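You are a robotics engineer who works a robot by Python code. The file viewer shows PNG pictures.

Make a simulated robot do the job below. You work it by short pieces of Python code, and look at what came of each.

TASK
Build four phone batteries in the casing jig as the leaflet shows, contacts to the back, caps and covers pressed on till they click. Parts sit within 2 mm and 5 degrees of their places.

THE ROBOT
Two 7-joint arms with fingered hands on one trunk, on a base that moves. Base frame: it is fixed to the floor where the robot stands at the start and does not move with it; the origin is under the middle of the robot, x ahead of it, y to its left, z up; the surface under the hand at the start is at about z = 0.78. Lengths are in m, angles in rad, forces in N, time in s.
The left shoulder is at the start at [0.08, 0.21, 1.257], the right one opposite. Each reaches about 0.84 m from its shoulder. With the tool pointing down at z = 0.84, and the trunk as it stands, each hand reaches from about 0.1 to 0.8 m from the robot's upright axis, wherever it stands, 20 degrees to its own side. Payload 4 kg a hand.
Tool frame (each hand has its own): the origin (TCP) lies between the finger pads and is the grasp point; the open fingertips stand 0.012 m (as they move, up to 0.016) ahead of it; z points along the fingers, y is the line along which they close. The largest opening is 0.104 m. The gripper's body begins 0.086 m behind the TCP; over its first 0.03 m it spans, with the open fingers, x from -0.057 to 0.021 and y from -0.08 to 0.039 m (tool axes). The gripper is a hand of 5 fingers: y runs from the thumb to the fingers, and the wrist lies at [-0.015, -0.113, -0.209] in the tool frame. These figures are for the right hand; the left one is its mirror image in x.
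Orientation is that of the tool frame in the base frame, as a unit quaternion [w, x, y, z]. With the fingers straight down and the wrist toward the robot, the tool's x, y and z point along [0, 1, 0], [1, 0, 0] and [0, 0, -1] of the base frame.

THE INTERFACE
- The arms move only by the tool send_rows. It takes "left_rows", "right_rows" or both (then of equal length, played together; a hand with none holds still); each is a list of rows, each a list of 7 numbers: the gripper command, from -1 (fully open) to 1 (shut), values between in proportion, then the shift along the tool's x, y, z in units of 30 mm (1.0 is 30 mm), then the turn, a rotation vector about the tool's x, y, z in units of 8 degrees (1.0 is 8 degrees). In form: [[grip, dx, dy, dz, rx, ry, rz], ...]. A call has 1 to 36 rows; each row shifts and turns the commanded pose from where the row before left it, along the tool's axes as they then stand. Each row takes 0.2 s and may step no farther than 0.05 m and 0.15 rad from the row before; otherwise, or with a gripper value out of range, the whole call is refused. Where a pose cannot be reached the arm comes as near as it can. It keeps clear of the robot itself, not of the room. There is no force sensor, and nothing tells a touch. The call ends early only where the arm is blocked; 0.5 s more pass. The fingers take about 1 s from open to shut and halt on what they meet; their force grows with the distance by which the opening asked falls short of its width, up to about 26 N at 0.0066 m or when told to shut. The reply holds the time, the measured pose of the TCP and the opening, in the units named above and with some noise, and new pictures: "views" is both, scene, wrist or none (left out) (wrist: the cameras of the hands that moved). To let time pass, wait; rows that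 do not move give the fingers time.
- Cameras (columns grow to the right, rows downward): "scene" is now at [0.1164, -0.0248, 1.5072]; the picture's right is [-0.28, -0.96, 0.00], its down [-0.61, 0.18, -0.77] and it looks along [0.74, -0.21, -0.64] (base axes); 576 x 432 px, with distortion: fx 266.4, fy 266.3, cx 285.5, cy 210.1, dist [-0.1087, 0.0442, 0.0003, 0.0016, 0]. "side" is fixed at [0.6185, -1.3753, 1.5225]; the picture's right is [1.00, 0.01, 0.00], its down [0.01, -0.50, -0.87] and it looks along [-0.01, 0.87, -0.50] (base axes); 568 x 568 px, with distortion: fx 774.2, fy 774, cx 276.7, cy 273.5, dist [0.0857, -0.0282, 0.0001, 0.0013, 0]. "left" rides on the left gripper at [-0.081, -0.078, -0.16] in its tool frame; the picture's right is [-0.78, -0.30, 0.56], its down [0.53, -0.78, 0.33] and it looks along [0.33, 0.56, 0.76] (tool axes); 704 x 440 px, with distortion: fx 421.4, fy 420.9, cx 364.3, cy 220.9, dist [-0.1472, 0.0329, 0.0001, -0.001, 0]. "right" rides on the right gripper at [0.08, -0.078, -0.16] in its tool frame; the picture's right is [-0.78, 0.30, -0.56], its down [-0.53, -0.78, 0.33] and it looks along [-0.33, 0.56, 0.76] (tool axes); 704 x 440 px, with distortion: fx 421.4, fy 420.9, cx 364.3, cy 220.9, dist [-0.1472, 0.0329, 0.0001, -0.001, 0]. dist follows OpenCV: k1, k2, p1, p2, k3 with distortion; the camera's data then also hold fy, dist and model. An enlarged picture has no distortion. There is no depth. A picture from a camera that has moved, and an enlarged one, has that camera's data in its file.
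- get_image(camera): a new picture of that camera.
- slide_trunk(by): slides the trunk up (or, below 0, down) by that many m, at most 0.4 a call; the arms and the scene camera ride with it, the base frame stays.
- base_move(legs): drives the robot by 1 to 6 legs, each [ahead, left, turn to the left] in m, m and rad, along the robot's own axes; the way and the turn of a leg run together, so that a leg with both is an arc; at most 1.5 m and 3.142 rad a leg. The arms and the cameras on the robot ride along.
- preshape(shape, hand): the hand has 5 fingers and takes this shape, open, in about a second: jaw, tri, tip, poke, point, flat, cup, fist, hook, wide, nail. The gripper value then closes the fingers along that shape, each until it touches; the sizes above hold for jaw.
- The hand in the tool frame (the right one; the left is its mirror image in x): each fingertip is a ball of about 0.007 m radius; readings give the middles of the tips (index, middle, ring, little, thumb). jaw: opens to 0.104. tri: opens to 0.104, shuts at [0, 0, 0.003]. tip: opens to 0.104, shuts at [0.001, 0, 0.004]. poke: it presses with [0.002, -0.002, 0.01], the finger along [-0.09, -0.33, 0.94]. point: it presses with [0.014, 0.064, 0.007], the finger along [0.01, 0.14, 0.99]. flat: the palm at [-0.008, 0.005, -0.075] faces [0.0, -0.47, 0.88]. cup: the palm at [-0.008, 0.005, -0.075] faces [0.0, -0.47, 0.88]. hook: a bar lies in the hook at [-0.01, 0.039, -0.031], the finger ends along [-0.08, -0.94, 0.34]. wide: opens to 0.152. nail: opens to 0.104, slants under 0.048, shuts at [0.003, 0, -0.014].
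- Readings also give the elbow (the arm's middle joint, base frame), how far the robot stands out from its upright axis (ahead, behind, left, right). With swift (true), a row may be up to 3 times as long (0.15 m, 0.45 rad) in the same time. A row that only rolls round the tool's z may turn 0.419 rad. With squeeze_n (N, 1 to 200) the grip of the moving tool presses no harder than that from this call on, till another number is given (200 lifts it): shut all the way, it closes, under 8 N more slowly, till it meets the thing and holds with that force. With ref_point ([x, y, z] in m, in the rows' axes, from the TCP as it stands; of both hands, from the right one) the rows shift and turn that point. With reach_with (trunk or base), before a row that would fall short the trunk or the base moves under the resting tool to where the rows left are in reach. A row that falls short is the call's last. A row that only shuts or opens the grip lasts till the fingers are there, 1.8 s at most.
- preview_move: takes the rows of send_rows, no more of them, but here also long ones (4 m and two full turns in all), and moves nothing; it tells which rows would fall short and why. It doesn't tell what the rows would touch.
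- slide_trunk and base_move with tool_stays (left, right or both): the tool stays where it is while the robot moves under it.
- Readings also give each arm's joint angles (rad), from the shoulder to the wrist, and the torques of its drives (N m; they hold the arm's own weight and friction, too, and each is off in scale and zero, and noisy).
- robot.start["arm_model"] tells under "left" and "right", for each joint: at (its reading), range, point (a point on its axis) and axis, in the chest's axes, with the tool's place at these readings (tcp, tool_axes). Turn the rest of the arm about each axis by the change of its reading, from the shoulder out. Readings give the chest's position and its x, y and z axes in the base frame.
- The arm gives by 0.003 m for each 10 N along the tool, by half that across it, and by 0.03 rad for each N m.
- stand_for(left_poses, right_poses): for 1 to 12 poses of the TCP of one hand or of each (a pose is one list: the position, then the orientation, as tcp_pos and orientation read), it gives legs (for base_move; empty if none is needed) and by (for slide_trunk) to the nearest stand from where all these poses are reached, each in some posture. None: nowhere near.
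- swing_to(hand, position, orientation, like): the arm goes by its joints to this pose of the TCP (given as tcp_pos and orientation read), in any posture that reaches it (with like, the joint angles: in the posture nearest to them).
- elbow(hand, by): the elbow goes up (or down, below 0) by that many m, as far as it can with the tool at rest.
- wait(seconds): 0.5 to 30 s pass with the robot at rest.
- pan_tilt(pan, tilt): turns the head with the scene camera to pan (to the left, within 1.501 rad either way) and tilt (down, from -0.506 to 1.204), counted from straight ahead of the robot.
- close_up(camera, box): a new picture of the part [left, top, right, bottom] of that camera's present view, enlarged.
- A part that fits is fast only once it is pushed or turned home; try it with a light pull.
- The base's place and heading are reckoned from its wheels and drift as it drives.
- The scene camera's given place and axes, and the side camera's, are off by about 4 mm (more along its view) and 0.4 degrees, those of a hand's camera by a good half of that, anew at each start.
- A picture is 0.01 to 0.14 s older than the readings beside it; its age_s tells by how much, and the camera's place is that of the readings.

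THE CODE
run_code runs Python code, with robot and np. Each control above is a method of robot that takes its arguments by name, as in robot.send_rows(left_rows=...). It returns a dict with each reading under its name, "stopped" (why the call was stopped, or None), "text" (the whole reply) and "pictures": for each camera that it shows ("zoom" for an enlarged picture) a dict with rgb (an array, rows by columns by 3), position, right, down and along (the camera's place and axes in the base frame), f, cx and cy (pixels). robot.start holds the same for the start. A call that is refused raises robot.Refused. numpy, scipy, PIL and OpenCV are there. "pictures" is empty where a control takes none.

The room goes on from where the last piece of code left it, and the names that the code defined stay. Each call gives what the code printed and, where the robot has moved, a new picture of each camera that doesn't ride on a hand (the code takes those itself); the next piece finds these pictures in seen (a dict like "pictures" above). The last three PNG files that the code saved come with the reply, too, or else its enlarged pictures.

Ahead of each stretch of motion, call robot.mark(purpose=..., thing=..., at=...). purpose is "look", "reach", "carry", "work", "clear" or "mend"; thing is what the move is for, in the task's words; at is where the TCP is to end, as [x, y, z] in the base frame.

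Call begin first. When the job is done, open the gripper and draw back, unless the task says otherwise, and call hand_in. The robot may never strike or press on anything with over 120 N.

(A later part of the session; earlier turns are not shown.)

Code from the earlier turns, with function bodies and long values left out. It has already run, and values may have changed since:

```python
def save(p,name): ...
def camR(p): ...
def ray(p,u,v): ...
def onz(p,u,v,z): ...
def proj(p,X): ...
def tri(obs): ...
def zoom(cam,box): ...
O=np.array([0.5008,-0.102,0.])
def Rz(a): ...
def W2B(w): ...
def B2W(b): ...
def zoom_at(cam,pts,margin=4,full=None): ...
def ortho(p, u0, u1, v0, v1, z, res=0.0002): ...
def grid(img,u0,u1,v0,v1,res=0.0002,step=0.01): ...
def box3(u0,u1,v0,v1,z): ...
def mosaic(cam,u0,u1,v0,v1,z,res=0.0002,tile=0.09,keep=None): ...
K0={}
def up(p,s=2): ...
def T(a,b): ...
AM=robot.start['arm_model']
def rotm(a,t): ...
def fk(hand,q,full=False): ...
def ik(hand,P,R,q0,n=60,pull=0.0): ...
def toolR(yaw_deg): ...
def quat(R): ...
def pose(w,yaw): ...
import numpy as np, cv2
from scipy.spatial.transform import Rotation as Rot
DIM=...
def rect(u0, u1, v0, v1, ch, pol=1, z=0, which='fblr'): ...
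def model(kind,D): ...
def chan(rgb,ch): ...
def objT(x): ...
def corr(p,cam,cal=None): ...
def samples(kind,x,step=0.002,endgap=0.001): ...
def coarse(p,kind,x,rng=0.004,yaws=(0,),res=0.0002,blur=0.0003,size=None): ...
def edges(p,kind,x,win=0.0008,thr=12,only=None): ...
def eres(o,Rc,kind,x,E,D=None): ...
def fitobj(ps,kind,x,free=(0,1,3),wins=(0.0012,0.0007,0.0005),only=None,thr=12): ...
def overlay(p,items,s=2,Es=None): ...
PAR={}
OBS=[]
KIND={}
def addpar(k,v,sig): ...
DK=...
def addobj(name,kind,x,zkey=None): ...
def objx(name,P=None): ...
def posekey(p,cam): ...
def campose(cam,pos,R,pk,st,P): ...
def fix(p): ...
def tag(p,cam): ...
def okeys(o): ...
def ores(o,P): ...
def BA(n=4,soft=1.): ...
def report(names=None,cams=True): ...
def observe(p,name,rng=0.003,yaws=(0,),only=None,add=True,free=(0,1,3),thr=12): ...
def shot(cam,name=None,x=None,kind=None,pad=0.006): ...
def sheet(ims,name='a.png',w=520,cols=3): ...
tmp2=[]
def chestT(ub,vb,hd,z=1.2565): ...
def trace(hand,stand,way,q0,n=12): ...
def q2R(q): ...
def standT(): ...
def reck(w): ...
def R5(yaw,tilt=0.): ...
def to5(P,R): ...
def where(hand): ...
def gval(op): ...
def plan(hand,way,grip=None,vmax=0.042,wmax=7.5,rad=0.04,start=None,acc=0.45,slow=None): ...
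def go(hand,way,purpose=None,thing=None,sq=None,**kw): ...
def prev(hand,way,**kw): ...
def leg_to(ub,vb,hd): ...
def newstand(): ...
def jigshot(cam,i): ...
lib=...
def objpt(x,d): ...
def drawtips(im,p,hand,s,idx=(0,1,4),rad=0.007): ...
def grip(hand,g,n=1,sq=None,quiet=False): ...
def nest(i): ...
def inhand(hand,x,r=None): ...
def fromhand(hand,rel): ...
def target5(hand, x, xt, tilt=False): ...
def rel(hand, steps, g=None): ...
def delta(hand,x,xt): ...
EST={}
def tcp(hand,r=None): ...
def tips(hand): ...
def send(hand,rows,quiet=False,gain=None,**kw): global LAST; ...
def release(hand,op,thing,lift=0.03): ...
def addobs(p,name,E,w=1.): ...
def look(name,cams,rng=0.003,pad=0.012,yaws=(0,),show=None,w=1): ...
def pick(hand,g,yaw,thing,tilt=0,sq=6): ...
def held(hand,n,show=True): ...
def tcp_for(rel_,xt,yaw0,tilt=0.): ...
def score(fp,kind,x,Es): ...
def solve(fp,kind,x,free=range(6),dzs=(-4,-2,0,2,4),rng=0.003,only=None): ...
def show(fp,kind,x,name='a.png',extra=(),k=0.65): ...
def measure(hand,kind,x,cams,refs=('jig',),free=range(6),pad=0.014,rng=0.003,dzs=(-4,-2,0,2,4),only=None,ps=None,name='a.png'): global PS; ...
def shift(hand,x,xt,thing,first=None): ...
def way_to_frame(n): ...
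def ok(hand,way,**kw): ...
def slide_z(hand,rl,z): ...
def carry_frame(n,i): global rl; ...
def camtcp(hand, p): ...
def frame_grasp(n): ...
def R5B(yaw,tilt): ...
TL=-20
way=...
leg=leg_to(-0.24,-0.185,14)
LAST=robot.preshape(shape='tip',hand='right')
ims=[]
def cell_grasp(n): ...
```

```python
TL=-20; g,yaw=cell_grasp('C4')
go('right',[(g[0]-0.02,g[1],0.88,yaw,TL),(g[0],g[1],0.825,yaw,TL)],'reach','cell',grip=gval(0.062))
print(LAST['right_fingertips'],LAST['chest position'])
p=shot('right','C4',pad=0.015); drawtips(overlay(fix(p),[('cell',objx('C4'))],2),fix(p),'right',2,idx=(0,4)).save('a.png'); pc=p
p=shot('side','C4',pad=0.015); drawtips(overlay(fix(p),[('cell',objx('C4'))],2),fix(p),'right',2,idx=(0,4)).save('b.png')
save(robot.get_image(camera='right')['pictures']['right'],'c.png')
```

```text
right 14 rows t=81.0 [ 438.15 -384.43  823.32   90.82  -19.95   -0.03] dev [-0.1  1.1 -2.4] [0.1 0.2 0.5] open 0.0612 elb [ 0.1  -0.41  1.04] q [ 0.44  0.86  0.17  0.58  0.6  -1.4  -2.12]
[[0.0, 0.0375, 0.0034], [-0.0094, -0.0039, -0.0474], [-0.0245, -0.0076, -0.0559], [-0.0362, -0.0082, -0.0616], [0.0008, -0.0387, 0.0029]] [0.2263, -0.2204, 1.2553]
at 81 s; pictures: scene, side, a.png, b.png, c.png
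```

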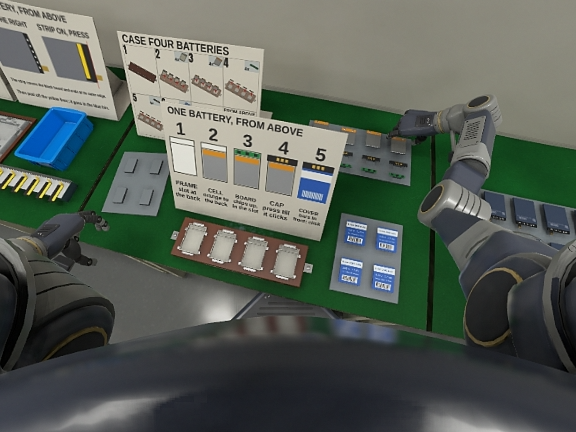

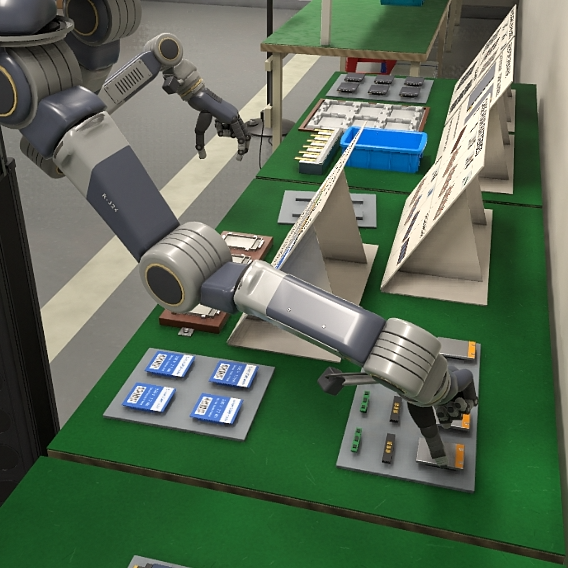

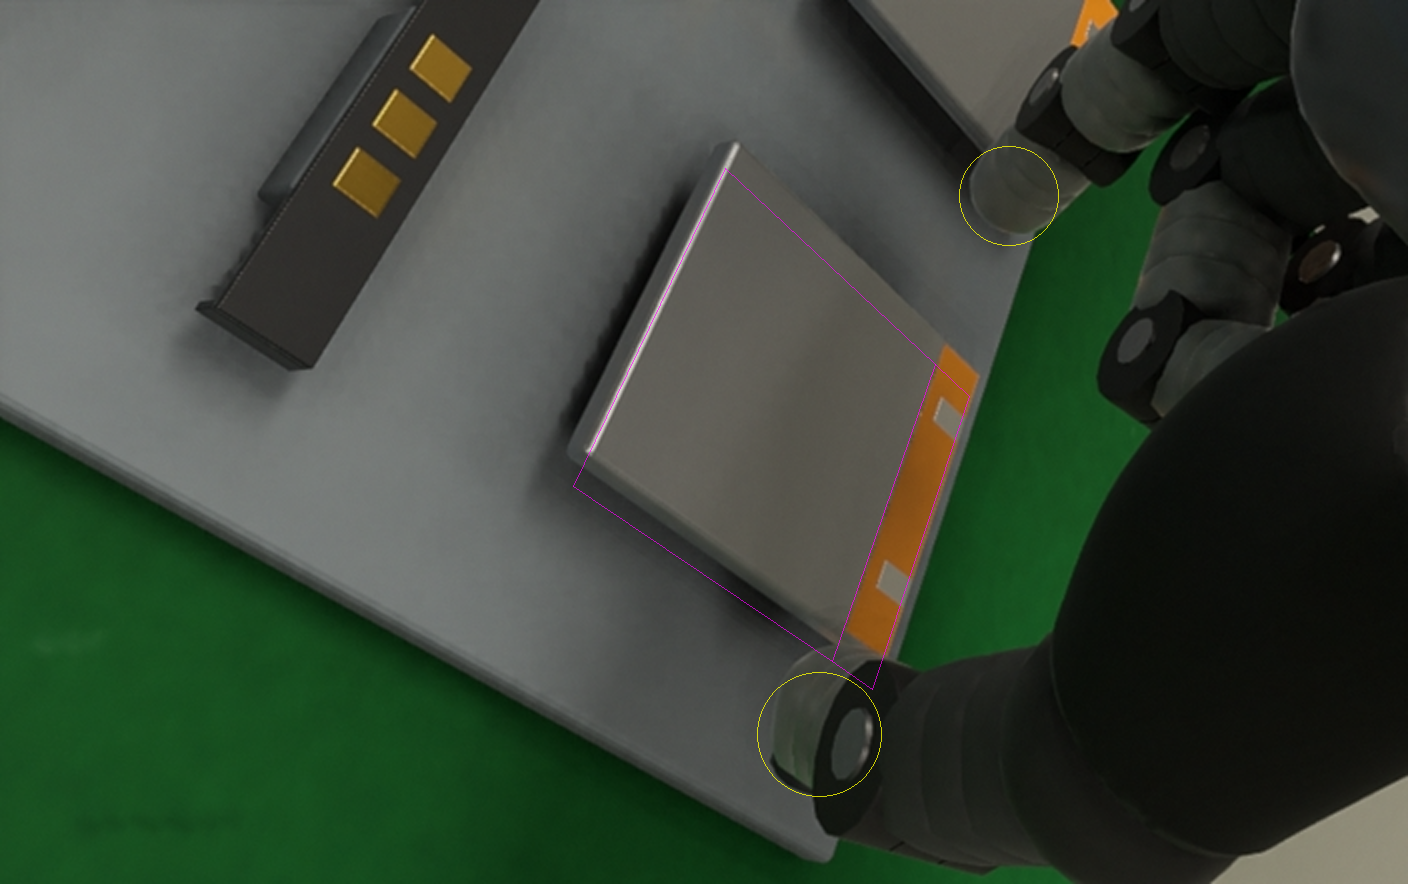

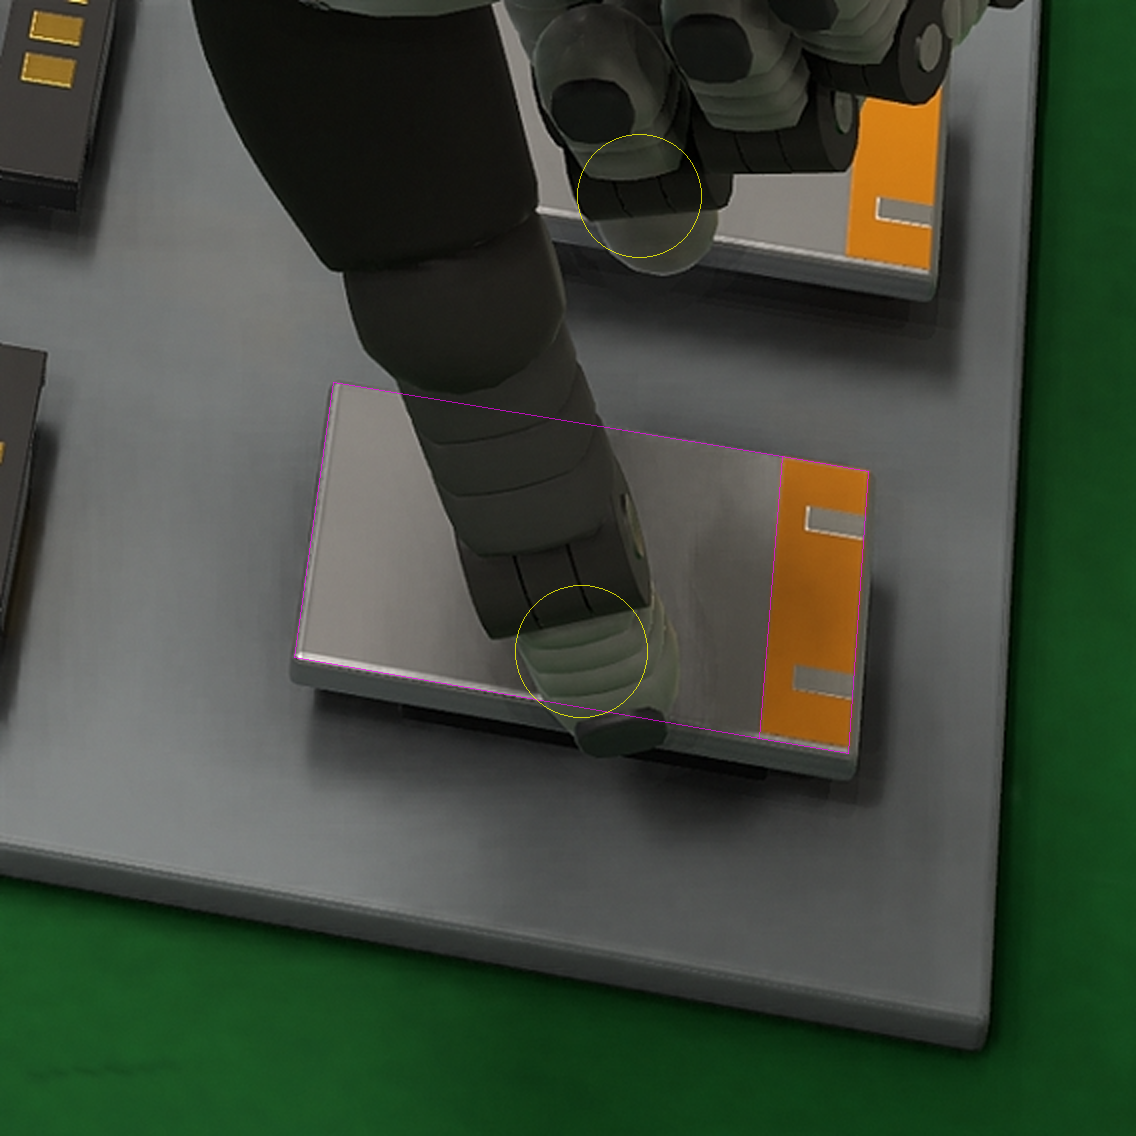

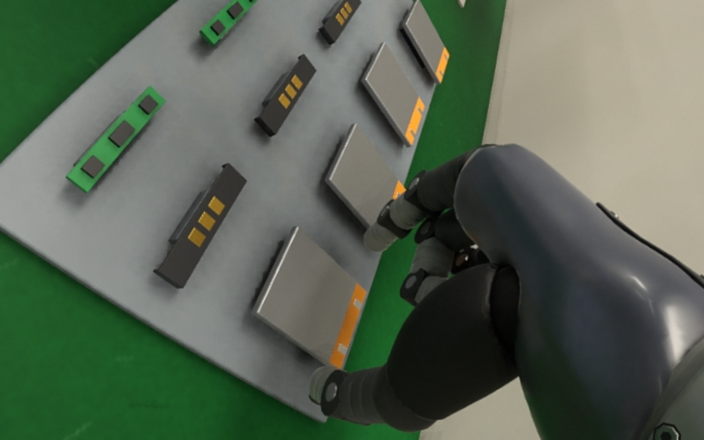

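```python
OBS[:]=[o for o in OBS if o['name'][0]!='C']
ims=[]
for n in ['K2','K3','K4','B3','B4']: look(n,['right'],rng=0.006,show=ims,yaws=(-1,0,1))
BA(6,soft=20); report(['K3','K4','B3','B4'])
pk=posekey(pc,'right'); print([round(PAR[('P',pk,i)]*1000,1) for i in range(6)])
x=objx('C4'); ims=[]
for z in (0.7989,0.7970):
  for p in (pc,shot('side','C4',pad=0.015),shot('scene','C4',pad=0.015)):
    reg=(x[0]-0.036,x[0]+0.036,x[1]-0.032,x[1]+0.032); ims.append(grid(ortho(fix(p),*reg,z,0.00012),*reg,res=0.00012,step=0.005))
sheet(ims,w=533)
```

```text
K2 right [-0.9  5.6  0.  -1.1] (59, 0.043)
  K3 right [-0.9  4.8  0.   0.3] (71, 0.046)
  K4 right [-0.9  3.9  0.   0.7] (72, 0.1)
  B3 right [-1.2  2.2  0.   1.1] (42, 0.018)
  B4 right [-1.2  3.9  0.  -0.3] (50, 0.026)
scene [-0.5 -1.2  1.8 -8.8 -1.2 -1.9] +- [0.7 0.9 1.2 0.9 0.9 0.8]
side [ 1.5  0.1 -1.3  2.6 -2.2 -3.2] +- [1.6 1.2 1.3 0.4 1.  0.8]
left [-0.7  0.3  1.2  0.2 -1.7 -1.6] +- [0.8 0.6 1.  1.4 1.2 1.1]
right [-1.7 -0.5  3.1  4.1  3.3 -0. ] +- [0.9 0.6 1.1 1.4 1.4 1.2]
{'pitch': 85.0, 'su': np.float64(42.02), 'sl': np.float64(31.12), 'st': np.float64(5.13), 'pv': np.float64(29.51), 'pu': np.float64(27.06), 'pl': np.float64(6.59), 'pw': np.float64(5.09), 'fL': np.float64(76.87), 'fW': np.float64(51.92), 'fw': np.float64(1.86), 'fs': np.float64(11.0), 'fH': 6.5, 'cL': np.float64(61.0), 'cW': np.float64(46.0), 'co': np.float64(9.0), 'bL': np.float64(8.01), 'bW': np.float64(46.91), 'kL': np.float64(11.94), 'kW': np.float64(54.67), 'gp': np.float64(8.0), 'gw': np.float64(5.11), 'gl': np.float64(6.1), 'go': np.float64(0.1), 'vL': np.float64(64.45), 'vW': np.float64(54.68), 'vb0': np.float64(12.9), 'vb1': np.float64(28.54), 'po': np.float64(-6.27)}
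stand [-3.6  0.  -2.4]
K3 [ 368.  -304.2  795.8] 0.87 +- [0.6 0.7 1.3] [('si', 79, 0.06), ('sc', 75, 0.06), ('ri', 74, 0.06), ('sc', 74, 0.14), ('ri', 71, 0.02)]
K4 [ 369.2 -389.1  795.8] 0.89 +- [0.7 0.7 1.3] [('si', 80, 0.06), ('sc', 77, 0.06), ('sc', 73, 0.13), ('sc', 73, 0.05), ('ri', 72, 0.03)]
B3 [ 321.9 -301.8  797.2] 0.89 +- [0.6 0.7 1.3] [('si', 50, 0.04), ('sc', 39, 0.08), ('ri', 48, 0.05), ('ri', 42, 0.03)]
B4 [ 324.4 -386.9  797.2] 0.86 +- [0.7 0.7 1.3] [('si', 50, 0.05), ('sc', 38, 0.07), ('ri', 48, 0.03), ('ri', 50, 0.02)]
[np.float64(-0.2), np.float64(0.7), np.float64(-0.1), np.float64(-2.2), np.float64(-1.1), np.float64(-0.9)]
at 81 s; pictures: a.png
```

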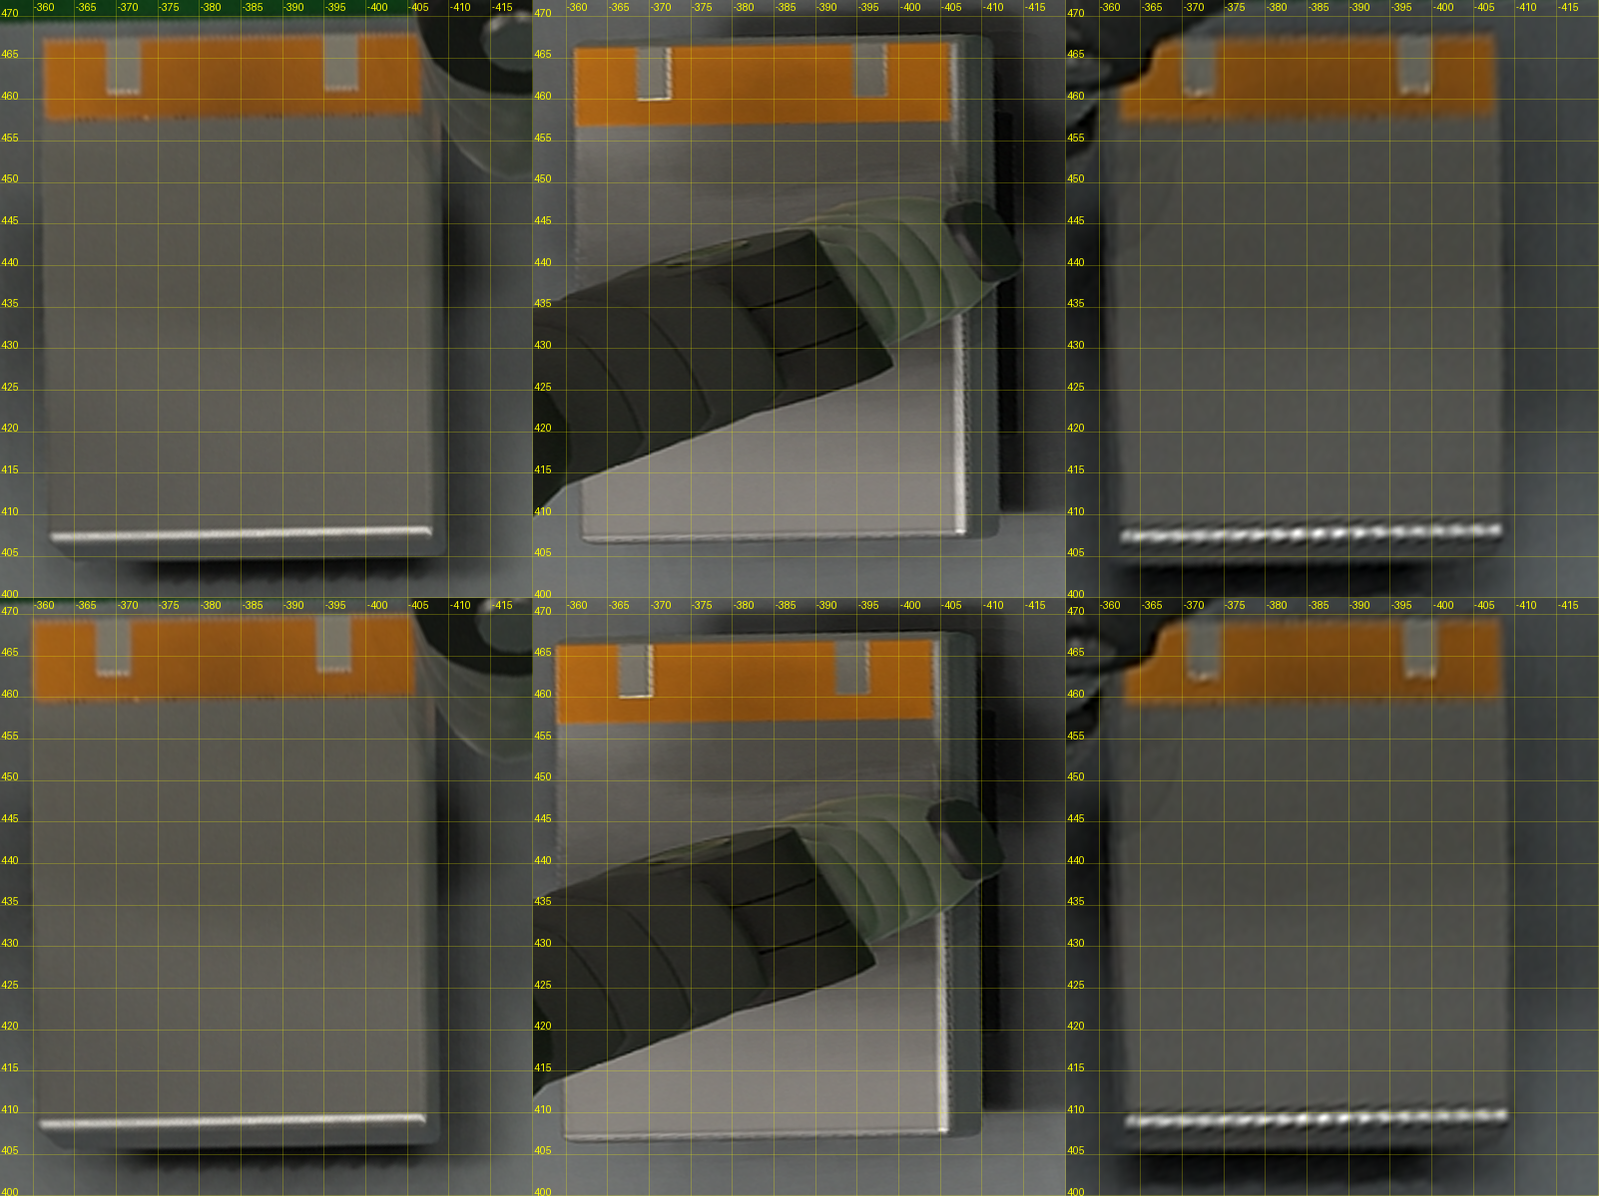

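```python
old="e=rect(-L,L-D['co'],-W,W,'any',which='flr')+rect(L-D['co'],L,-W,W,'orange')"
new="""e=rect(D['co'],0.0296,-W,W,'orange',which='flr')
        for a,b in((-W,-.015),(-.011,.011),(.015,W)): e+=rect(D['co'],0.0296,a,b,'orange',which='b')
        for s in(1,-1): e+=rect(D['ct'],0.0296,s*.013-.002,s*.013+.002,'orange',-1,which='flr')
        e+=rect(-L-.0004,-L+.0004,-W,W,'lum',which='fb',z=-0.0002)"""
lib=lib.replace(old,new); _D=dict(DIM); exec(lib); DIM.update(_D)
for k,v,s in [('cL',0.0594,0.0002),('cW',0.0452,0.001),('co',0.0201,0.001),('ct',0.0232,0.001)]:
    PAR.pop(('D',k),None); addpar(('D',k),v,s); DIM[k]=v
DK['cell']=['cL','cW','co','ct']; PAR[('Z','cellT')]=0.7995
ims=[]
for n in ['C4','C3','C2']:
    for c in ['right','side','scene']:
        if n=='C2' and c!='right': continue
        p=shot(c,n,pad=0.01); x,E,q=observe(p,n,rng=0.003,yaws=(-.5,0,.5),add=False); print(n,c,((x-objx(n))*1000).round(1),q)
        if c=='side': E=E[E[:,0]<12]
        addobs(p,n,E); ims.append(overlay(fix(p),[('cell',x)],1,E))
for p,n,E in tmp2[:4]:
    x,E,q=observe(p,n,rng=0.004,add=False); addobs(p,n,E[E[:,0]<12])
BA(6,soft=20); report(['C1','C2','C3','C4']); sheet(ims,w=400,cols=4)
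def setest(hand,p):
    P,R=camtcp(hand,p); Q,t=standT(); P0,R0=EST.get(hand) or (Q.T@(P-t),Q.T@R)
    EST[hand]=(Q.T@(P-t),R0@Rot.from_rotvec(0.4*Rot.from_matrix(R0.T@Q.T@R).as_rotvec()).as_matrix())
print(where('right')); setest('right',pc); print(where('right'))
p=shot('side','C4',pad=0.015); drawtips(overlay(fix(p),[('cell',objx('C4'))],2),fix(p),'right',2,idx=(0,4)).crop((250,50,950,850)).save('b.png')
```

```text
C4 right [ 1.3  3.3  0.  19.2] (92, 0.031)
C4 side [ 1.1  3.5  0.  15.3] (92, 0.09)
C4 scene [ 1.3  2.9  0.  15.5] (90, 0.062)
C3 right [ 1.2  2.5  0.  21.1] (57, 0.038)
C3 side [ 1.1  2.9  0.  13.4] (33, 0.04)
C3 scene [ 1.3  2.3  0.  15.2] (92, 0.058)
C2 right [ 1.   4.   0.  19.6] (92, 0.039)
scene [-0.6 -1.1  1.7 -8.6 -1.1 -1.9] +- [0.7 0.8 1.2 0.9 0.9 0.8]
side [ 1.5 -0.2 -1.7  2.4 -2.2 -3.2] +- [1.6 1.2 1.2 0.4 1.  0.7]
left [-0.8  0.2  1.1  0.2 -1.7 -1.6] +- [0.8 0.6 1.  1.4 1.2 1.1]
right [-1.9 -0.3  3.1  4.5  4.1  0.1] +- [0.9 0.6 1.1 1.4 1.2 1.2]
{'pitch': 85.0, 'su': np.float64(42.02), 'sl': np.float64(31.12), 'st': np.float64(5.13), 'pv': np.float64(29.51), 'pu': np.float64(27.06), 'pl': np.float64(6.59), 'pw': np.float64(5.09), 'fL': np.float64(76.88), 'fW': np.float64(51.92), 'fw': np.float64(1.86), 'fs': np.float64(11.0), 'fH': 6.5, 'cL': np.float64(59.31), 'cW': np.float64(44.96), 'co': np.float64(20.14), 'bL': np.float64(8.01), 'bW': np.float64(46.9), 'kL': np.float64(11.94), 'kW': np.float64(54.67), 'gp': np.float64(8.01), 'gw': np.float64(5.1), 'gl': np.float64(6.11), 'go': np.float64(0.09), 'vL': np.float64(64.46), 'vW': np.float64(54.68), 'vb0': np.float64(12.9), 'vb1': np.float64(28.54), 'po': np.float64(-6.27), 'ct': np.float64(23.12)}
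stand [-3.6  0.1 -2.4]
C1 [ 440.6 -131.1  799.7] 0.83 +- [0.6 0.8 1.3] [('si', 50, 0.01)]
C2 [ 432.  -222.8  799.7] 0.91 +- [0.6 0.8 1.3] [('ri', 92, 0.02), ('si', 50, 0.01)]
C3 [ 441.1 -303.4  799.7] 0.92 +- [0.7 0.8 1.3] [('ri', 57, 0.03), ('si', 33, 0.02), ('sc', 92, 0.06), ('si', 50, 0.02)]
C4 [ 437.1 -384.8  799.7] 0.89 +- [0.7 0.8 1.3] [('ri', 92, 0.03), ('si', 50, 0.04), ('sc', 90, 0.06), ('si', 50, 0.03)]
[ 438.17 -385.4   823.32   90.78  -19.95   -0.03]
[ 438.54 -386.08  822.27   90.6   -19.91   -0.01]
at 81 s; pictures: a.png, b.png
```

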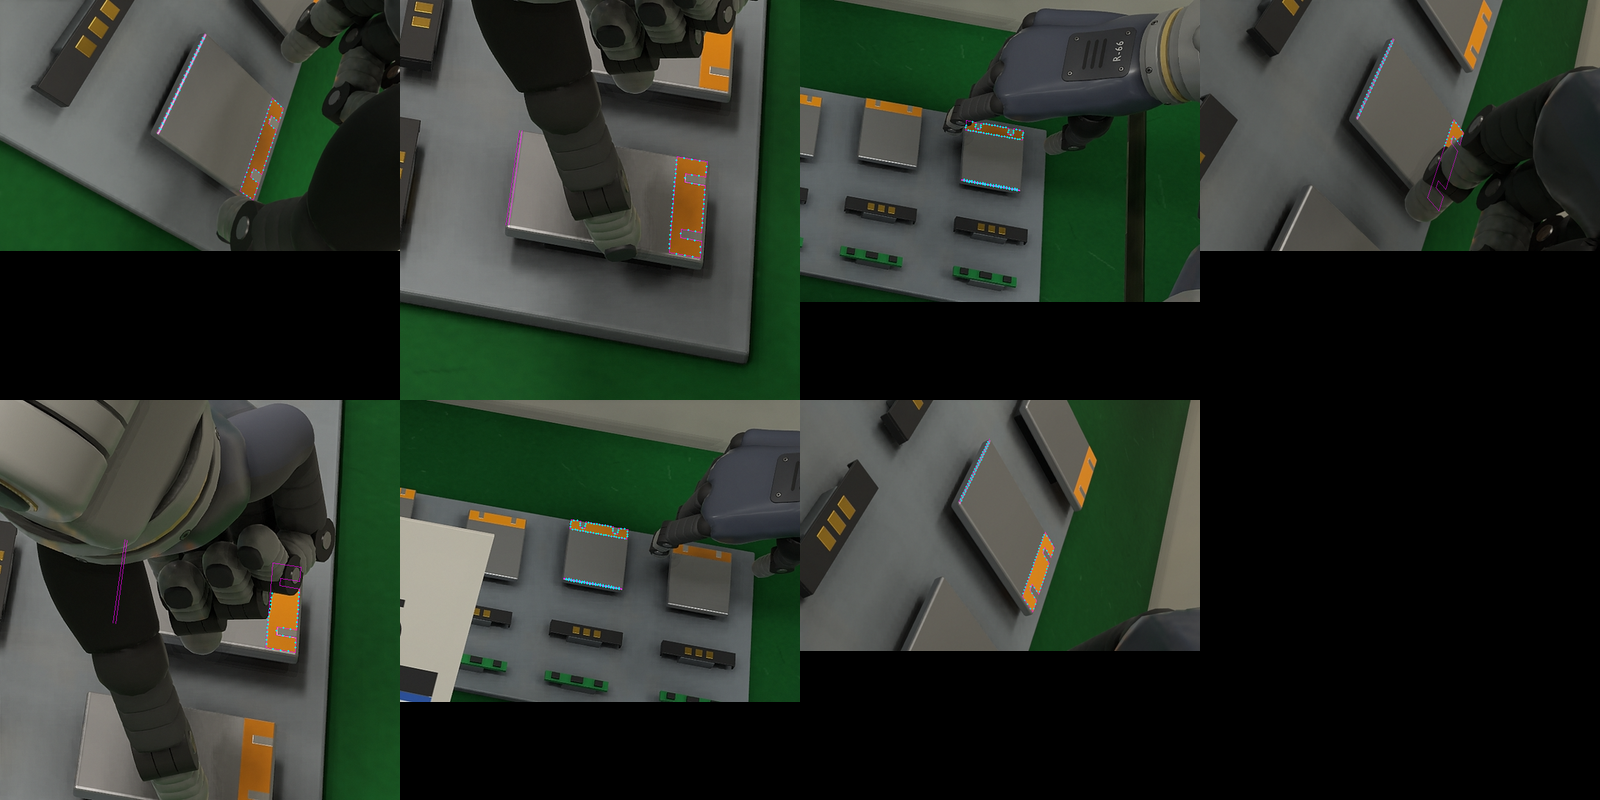

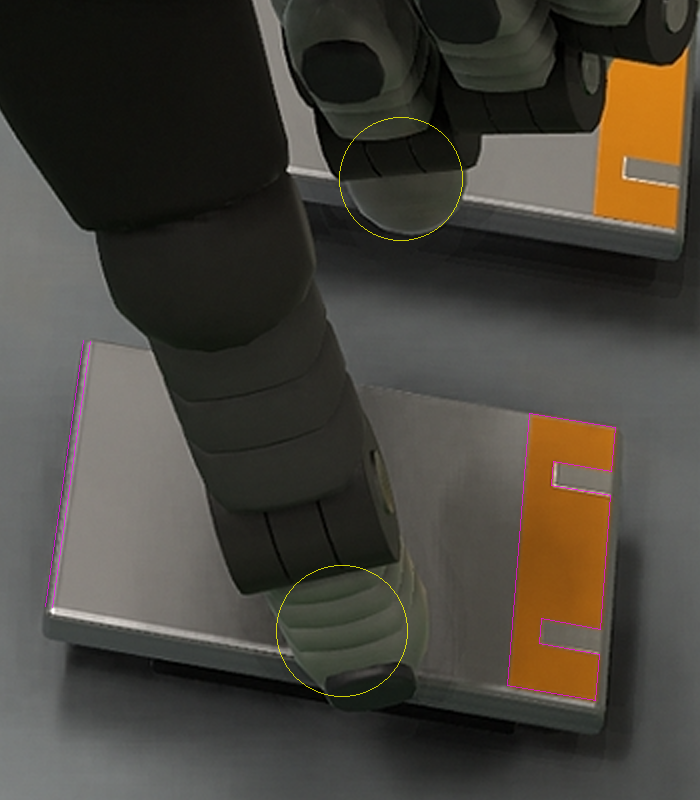

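```python
BALL=np.array([0.0003,0.,0.0033])
def grasp5(n,dz,tilt,du=0.):
    x=objx(n); yaw=np.degrees(x[3])+90; b=objpt(x,[du,0,dz]); return np.r_[B2W(W2B(b)-R5(yaw,tilt)@BALL),yaw,tilt]
g=grasp5('C4',-0.0007,TL); pick('right',g[:3],g[3],'cell',tilt=TL); print(LAST['right_fingertips'])
x=measure('right','cell',objx('C4'),('right','side','scene'),refs=('K4','B4'),dzs=(-1,0,1),pad=0.03); print(objx('C4')*1000)
setest('right',PS[0]); print(where('right')); print(tips('right')[[0,4]]*1000); rl=inhand('right',x); print(rl[1]*1000)
show([fix(p) for p in PS],'cell',x,k=0.9)
```

```text
right 5 rows t=83.8 [ 436.6  -384.07  804.98   90.96  -20.04   -0.07] dev [0.8 1.9 6.9] [-0.3 -0.1 -0.1] open 0.0352 elb [ 0.1  -0.41  1.05] q [ 0.45  0.86  0.17  0.52  0.61 -1.36 -2.16]
[[0.001, 0.0229, 0.0028], [-0.0085, -0.0043, -0.0529], [-0.0243, -0.0065, -0.0602], [-0.0361, -0.0069, -0.0654], [-0.0004, -0.0241, 0.0022]]
cell u v z [ 437.36 -385.59  800.06] yaw,tilts [ 1.26  0.02 -0.21] [('right', 79, 0.06), ('side', 91, 0.09), ('scene', 49, 0.27)]
[ 437.1832 -384.8008  799.8782   15.539 ]
[ 437.   -382.1   808.4    91.04  -20.07   -0.13]
[[ 436.608  -359.1982  805.4808]
 [ 438.5681 -406.1729  806.4093]]
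[ 2.5793 -3.5095  7.9203]
at 84 s; pictures: scene, side, a.png
```

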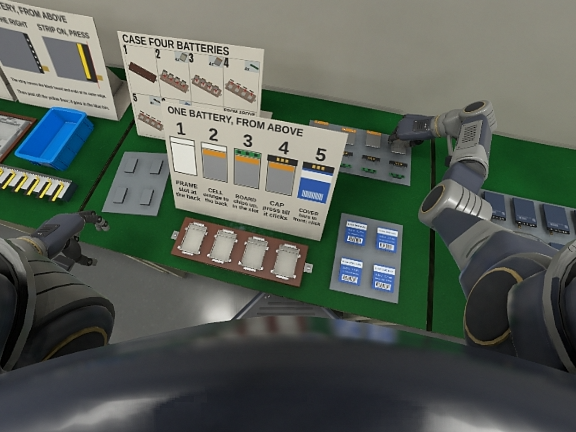

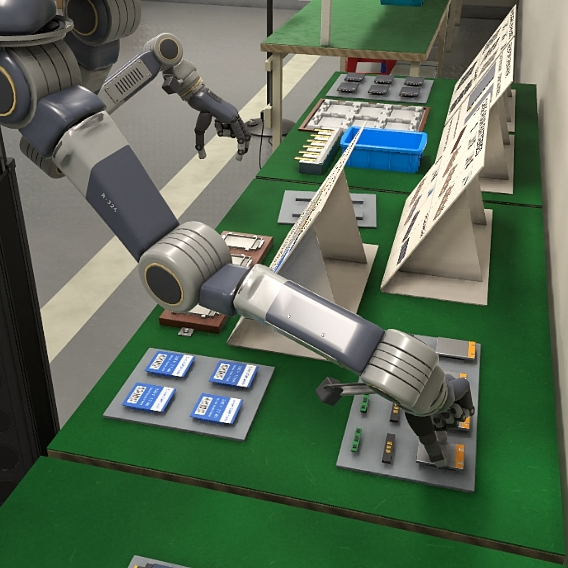

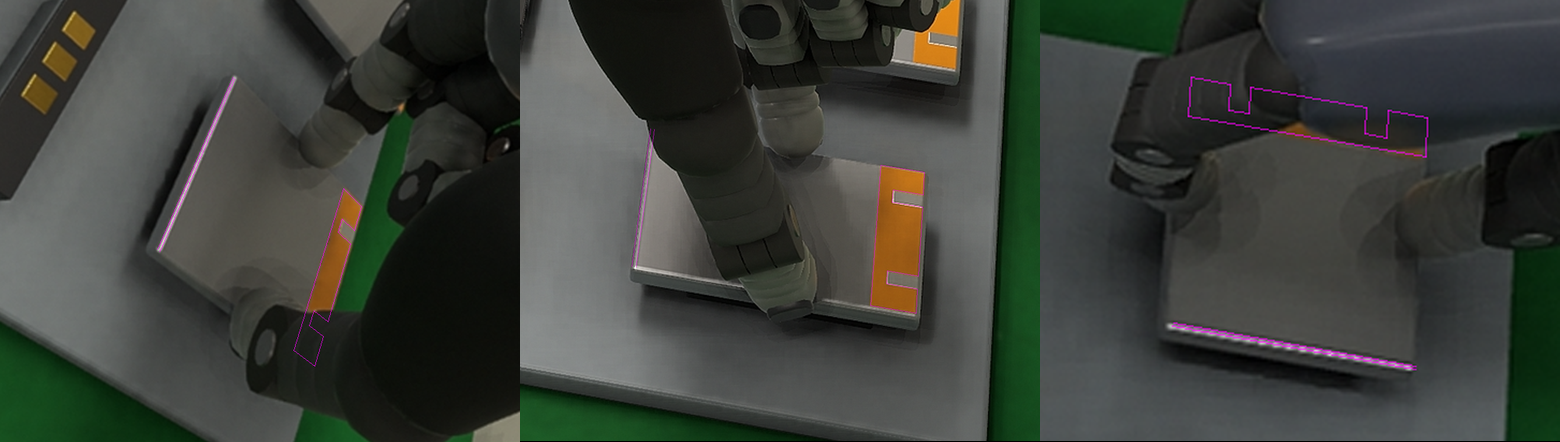

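```python
print(LAST['text'])
pv=robot.preview_move(right_rows=[[1,0,0,0,0,0,0]]); print(pv['text'])
Q,t=standT(); print(B2W(np.array(pv['right fingertips at the last pose, as now bent (base frame)'])@Q.T+t)[[0,4]]*1000)
```

```text
time: 83.8
left_tcp_pos: [0.4799, 0.2022, 0.92]
left_orientation: [0.001, 0.71, 0.704, -0.002]
left_gripper_width: 0.064
left_shape: tri
left_fingertips: [[-0.0091, 0.0376, 0.004], [0.0089, 0.0393, 0.0044], [0.0249, -0.007, -0.0547], [0.0351, -0.0082, -0.0612], [-0.0014, -0.04, 0.0026]]
left_joint angles: [-0.466, -0.49, 1.515, 2.077, 0.99, -1.515, -0.716]
left_joint torques: [-0.97, -2.5, 1.81, 5.38, 0.39, 0.69, 0.09]
left_elbow: [0.1702, 0.0324, 0.9905]
right_tcp_pos: [0.8337, -0.5809, 0.8091]
right_orientation: [0.174, 0.113, 0.978, -0.018]
right_gripper_width: 0.0352
right_shape: tip
right_fingertips: [[0.001, 0.0229, 0.0028], [-0.0085, -0.0043, -0.0529], [-0.0243, -0.0065, -0.0602], [-0.0361, -0.0069, -0.0654], [-0.0004, -0.0241, 0.0022]]
right_joint angles: [0.449, 0.862, 0.173, 0.525, 0.611, -1.358, -2.161]
right_joint torques: [0.29, 11.61, 0.01, 3.63, 0.14, -0.09, 0.07]
right_elbow: [0.4925, -0.5228, 1.0451]
right joints allow a turn about the tool's z of: [4.014, -0.349]
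trunk travel left (down, up): [-0.631, 0.209]
robot x, y, heading: [0.2229, -0.2188, -0.014]
stands out: [0.654, 0.27, 0.491, 0.515]
chest position: [0.2243, -0.2192, 1.2568]
chest axes: [[0.9999, -0.0114, -0.001], [0.0114, 0.9999, -0.0004], [0.001, 0.0004, 1.0]]
head pan, tilt: [0.0, 1.148]
every row is in reach
right fingertips at the last pose, as now bent (base frame): [[0.837, -0.561, 0.802], [0.821, -0.584, 0.858], [0.833, -0.59, 0.87], [0.841, -0.592, 0.88], [0.827, -0.606, 0.803]]
[[ 435.3345 -362.5363  802.    ]
 [ 436.7388 -408.6126  803.    ]]
at 84 s; pictures: scene, side
```

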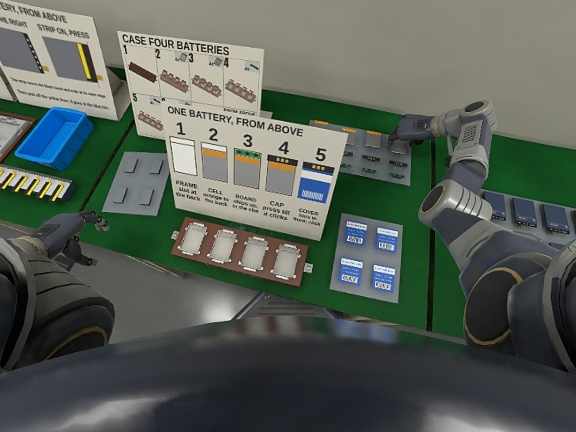

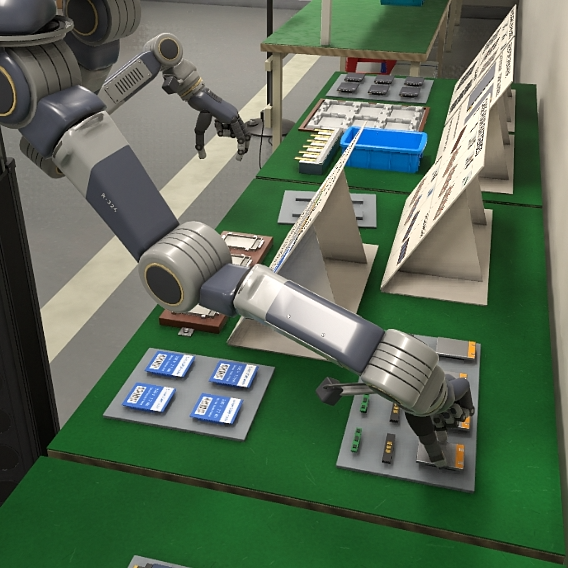

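```python
g=grasp5('C4',-0.0018,TL); robot.mark(purpose='mend',thing='cell',at=reck(g[:3]))
EST['right']=(standT()[0].T@(W2B([0.4363,-0.3848,0.8022])-standT()[1]),EST['right'][1])
o=gval(0.060)
rows=rel('right',[(0,0,0.004),(0,0,0.004)],g=gval(0.040))+[[o,0,0,0,0,0,0]]+rel('right',[(0,0,-0.005),(0,0,-0.004)],g=o)
send('right',rows); print(LAST['right_joint torques'],LAST['right_fingertips'])
def check(n,refs,tipidx=(0,4),cams=('right','side'),pad=0.03,k=0.9,free=(0,1,3)):
    global x
    kind=KIND[n]; ps=[shot(c,n,pad=pad) for c in cams]
    for m in refs: observe(ps[0],m,rng=0.003)
    BA(4,soft=3); fp=[fix(p) for p in ps]; x,Es=solve(fp,kind,objx(n),free,(0,))
    print(n,'moved',((x[:4]-objx(n))*1000).round(1)); setest('right',ps[0]); t=tips('right')[list(tipidx)]
    print('tips in part frame',(((t-x[:3])@Rz(x[3]))*1000).round(1).tolist(),where('right'))
    ims=[]
    for p in fp:
        im=drawtips(overlay(p,[(kind,x)],2),p,'right',2,idx=tipidx); c=proj(p,W2B(t))*2; m=c.mean(0); h=np.linalg.norm(c[0]-c[1])*k; ims.append(im.crop((m[0]-h,m[1]-h*.85,m[0]+h,m[1]+h*.85)))
    sheet(ims,'a.png',w=640); return x
x=check('C4',('K4','B4','K3'))
```

```text
right 5 rows t=86.6 [ 436.02 -384.74  802.16   91.06  -19.99   -0.15] dev [-0.7  0.1  2.4] [-0.1  0.3 -0.1] open 0.0599 elb [ 0.1  -0.41  1.05] q [ 0.45  0.86  0.17  0.52  0.61 -1.35 -2.16]
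[-0.04, 14.14, 0.4, 5.23, 0.89, -0.09, 0.06] [[-0.0006, 0.0363, 0.0044], [-0.0095, -0.0043, -0.047], [-0.0247, -0.0078, -0.0551], [-0.0354, -0.0084, -0.0621], [0.0002, -0.0381, 0.0035]]
C4 moved [ 0.2 -0.7  0.  -2.1]
tips in part frame [[1.0, 37.0, 0.3], [0.4, -37.4, 0.7]] [ 436.44 -384.97  803.78   91.08  -19.95   -0.15]
at 87 s; pictures: scene, side, a.png
```

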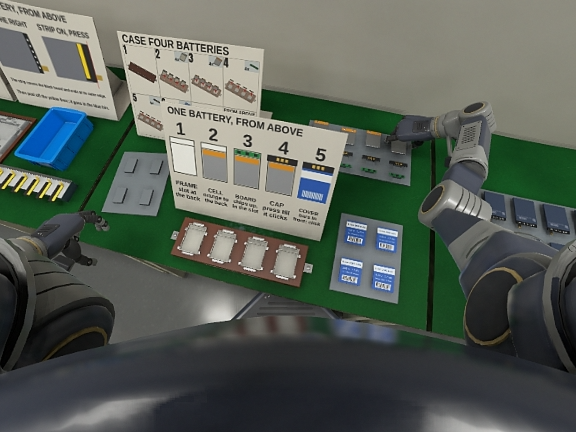

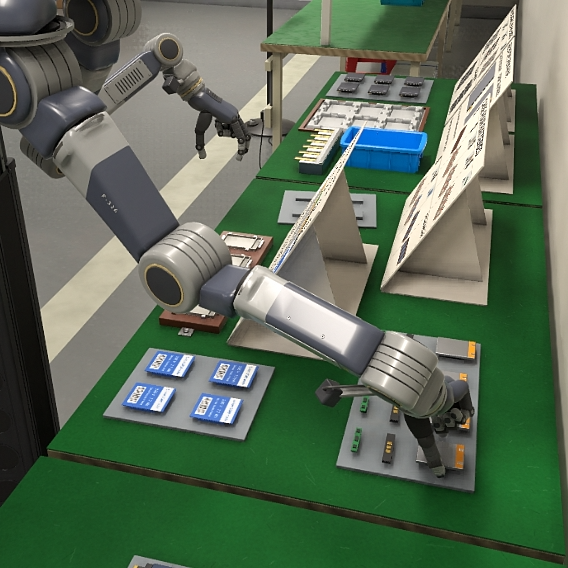

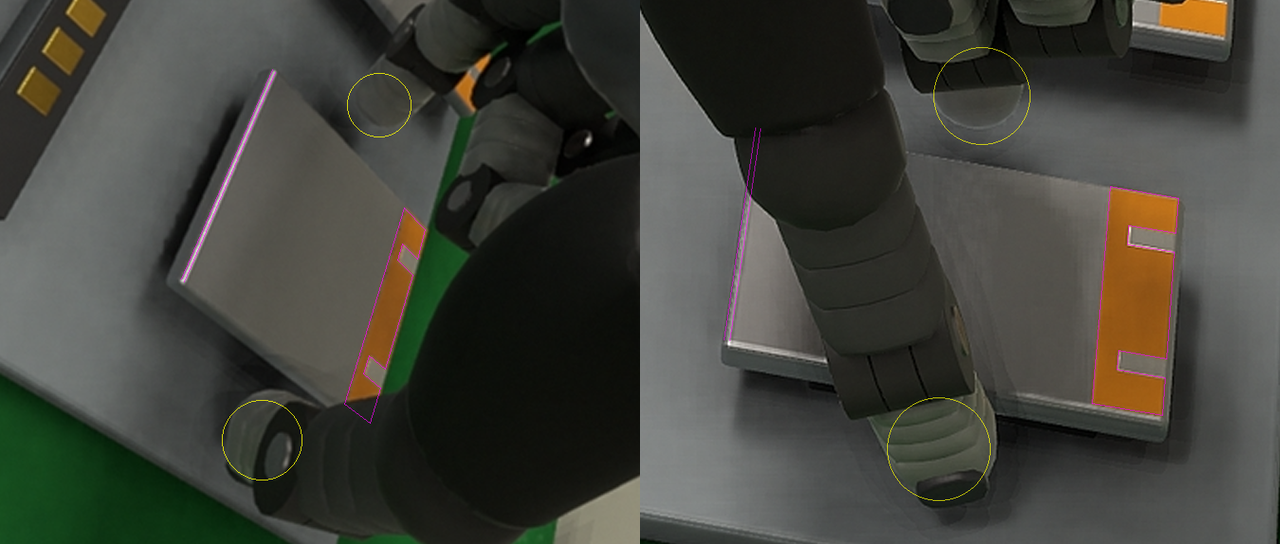

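```python
robot.mark(purpose='reach',thing='cell',at=reck(g[:3]))
send('right',rel('right',[(-0.0004,0,-0.0017),(-0.0003,0,-0.001)]))
x=check('C4',('K4','B4','K3'))
```

```text
right 2 rows t=87.4 [ 435.36 -384.95  801.45   91.09  -19.91   -0.16] dev [-0.9  0.   0.9] [-0.   0.1 -0. ] open 0.0599 elb [ 0.1  -0.41  1.05] q [ 0.45  0.86  0.17  0.51  0.61 -1.35 -2.17]
C4 moved [-0.  -0.9  0.   4.1]
tips in part frame [[1.2, 37.1, 1.1], [0.0, -37.3, 1.4]] [ 436.11 -385.2   804.03   91.04  -19.94   -0.22]
at 87 s; pictures: scene, side, a.png
```

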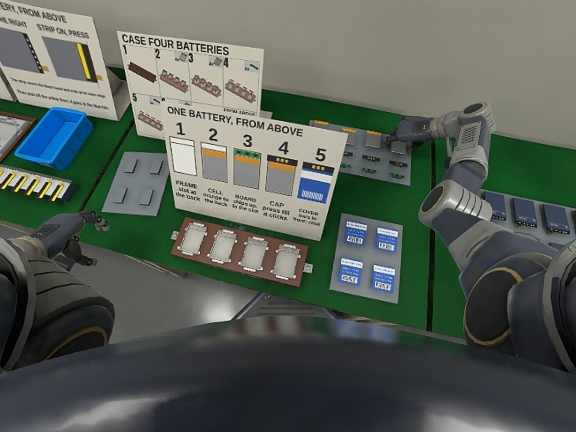

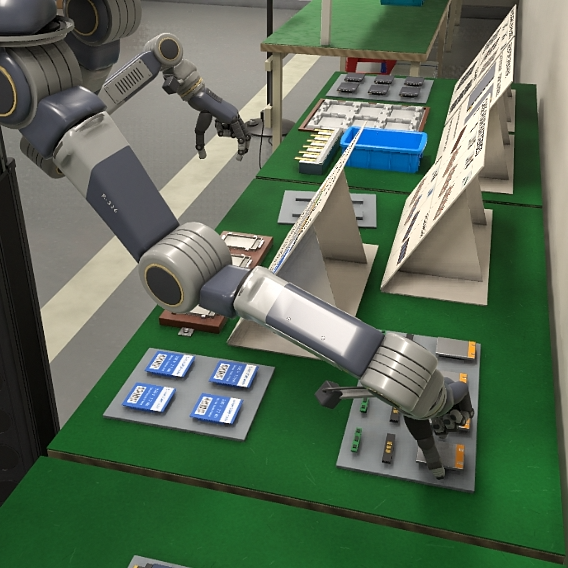

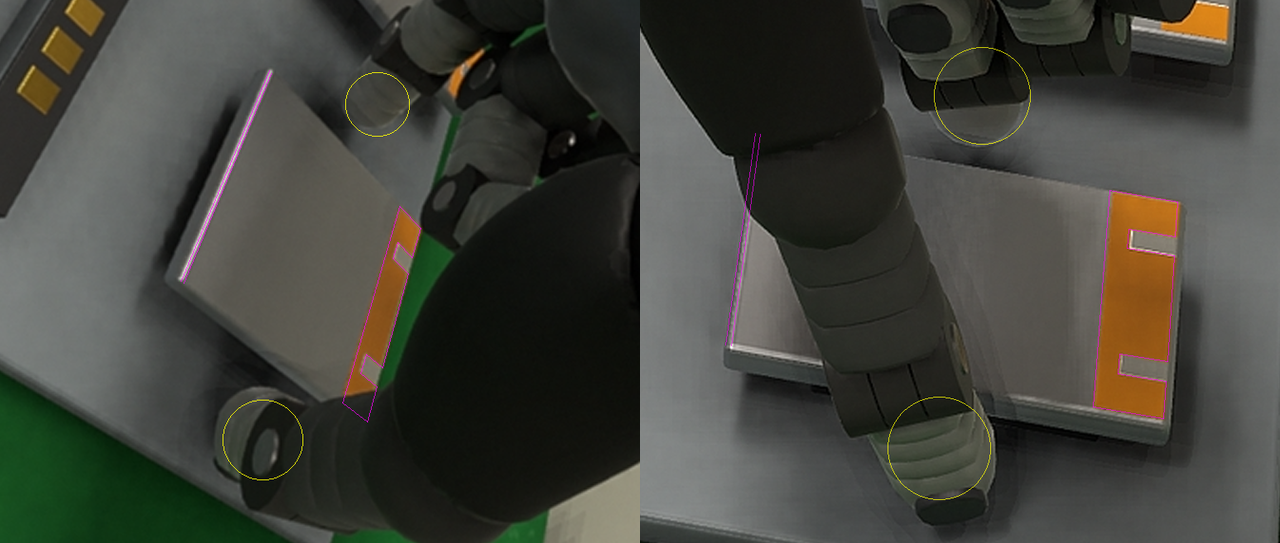

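```python
def mount(hand,p,r):
    P,R=np.array(r[hand+'_tcp_pos']),q2R(r[hand+'_orientation']); return R.T@(np.array(p['position'])-P),R.T@camR(p)
for hand in('right','left'):
    p=robot.get_image(camera=hand)['pictures'][hand]; a,A=mount(hand,p,LAST); b,B=mount(hand,K0[hand][0],robot.start)
    print(hand,a*1000,b*1000,Rot.from_matrix(A.T@B).as_rotvec()*1000); print(A.T, p['position'], p['age_s'])
print(LAST['right_tcp_pos'],LAST['time'],robot.get_image(camera='right')['text'])
```

```text
right [  81.9702  -77.2177 -157.684 ] [  80.4904  -77.6138 -160.6   ] [-0.6927 -3.8774 -1.8065]
[[-0.776   0.2954 -0.5574]
 [-0.5345 -0.7771  0.3323]
 [-0.335   0.5557  0.7609]] [ 0.6861 -0.6284  0.9223] 0.104
left [ -79.7372  -77.455  -159.5546] [ -79.9086  -76.7871 -161.2   ] [-0.7071  0.0899 -0.8361]
[[-0.7763 -0.2969  0.5561]
 [ 0.5348 -0.7772  0.3316]
 [ 0.3337  0.5548  0.7621]] [0.4026 0.1233 1.0801] 0.095
[0.8309, -0.5825, 0.802] 87.4 taken
at 87 s; pictures: none, as the robot has not moved
```

```python
def _o(M): U,_,Vt=np.linalg.svd(M); return U@Vt
MNT={'right':(np.array([0.0804,-0.0777,-0.1602]),_o(np.array([[-0.7763,0.2965,-0.5563],[-0.5347,-0.7772,0.3318],[-0.334,0.555,0.7618]]).T)),
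     'left':(np.array([-0.0806,-0.0777,-0.1602]),_o(np.array([[-0.7763,-0.2965,0.5563],[0.5347,-0.7772,0.3318],[0.334,0.555,0.7618]]).T))}
def camtcp(hand,p):
    o,R=campose(hand,np.array(p['position']),camR(p),posekey(p,hand),p['st'],PAR); c=np.array([PAR[('C',hand,i)] for i in range(6)])
    a,A=MNT[hand]; a=a+A@c[:3]; A=A@Rot.from_rotvec(c[3:]).as_matrix(); Rt=R@A.T
    return o-Rt@a,Rt
pp=np.array([[PAR[k[:2]+(i,)] for i in range(6)] for k in PAR if k[0]=='P' and k[2]==0 and k[1][0]!='scene']); print((pp*1000).std(0)); print((pp[-6:]*1000).round(1))
x=check('C4',())
```

```text
[0.4599 0.3019 0.2998 0.9656 1.2117 0.7208]
[[ 0.6  0.1 -0.4 -0.6  1.7 -0.6]
 [-0.2 -0.2 -0.4  1.1 -1.2 -0.2]
 [-0.8  0.6 -0.4 -1.7 -1.  -0.8]
 [-0.8 -0.5  0.7  1.2 -1.8  0.7]
 [-0.1  0.4  0.3 -0.6 -0.2 -0.7]
 [ 1.5  0.3 -0.6 -1.7  4.   0.8]]
C4 moved [ 0.  -0.8  0.   1.7]
tips in part frame [[0.6, 37.6, -1.4], [-0.4, -36.8, -1.3]] [ 435.61 -384.61  801.4    91.02  -19.98   -0.27]
at 87 s; pictures: a.png
```

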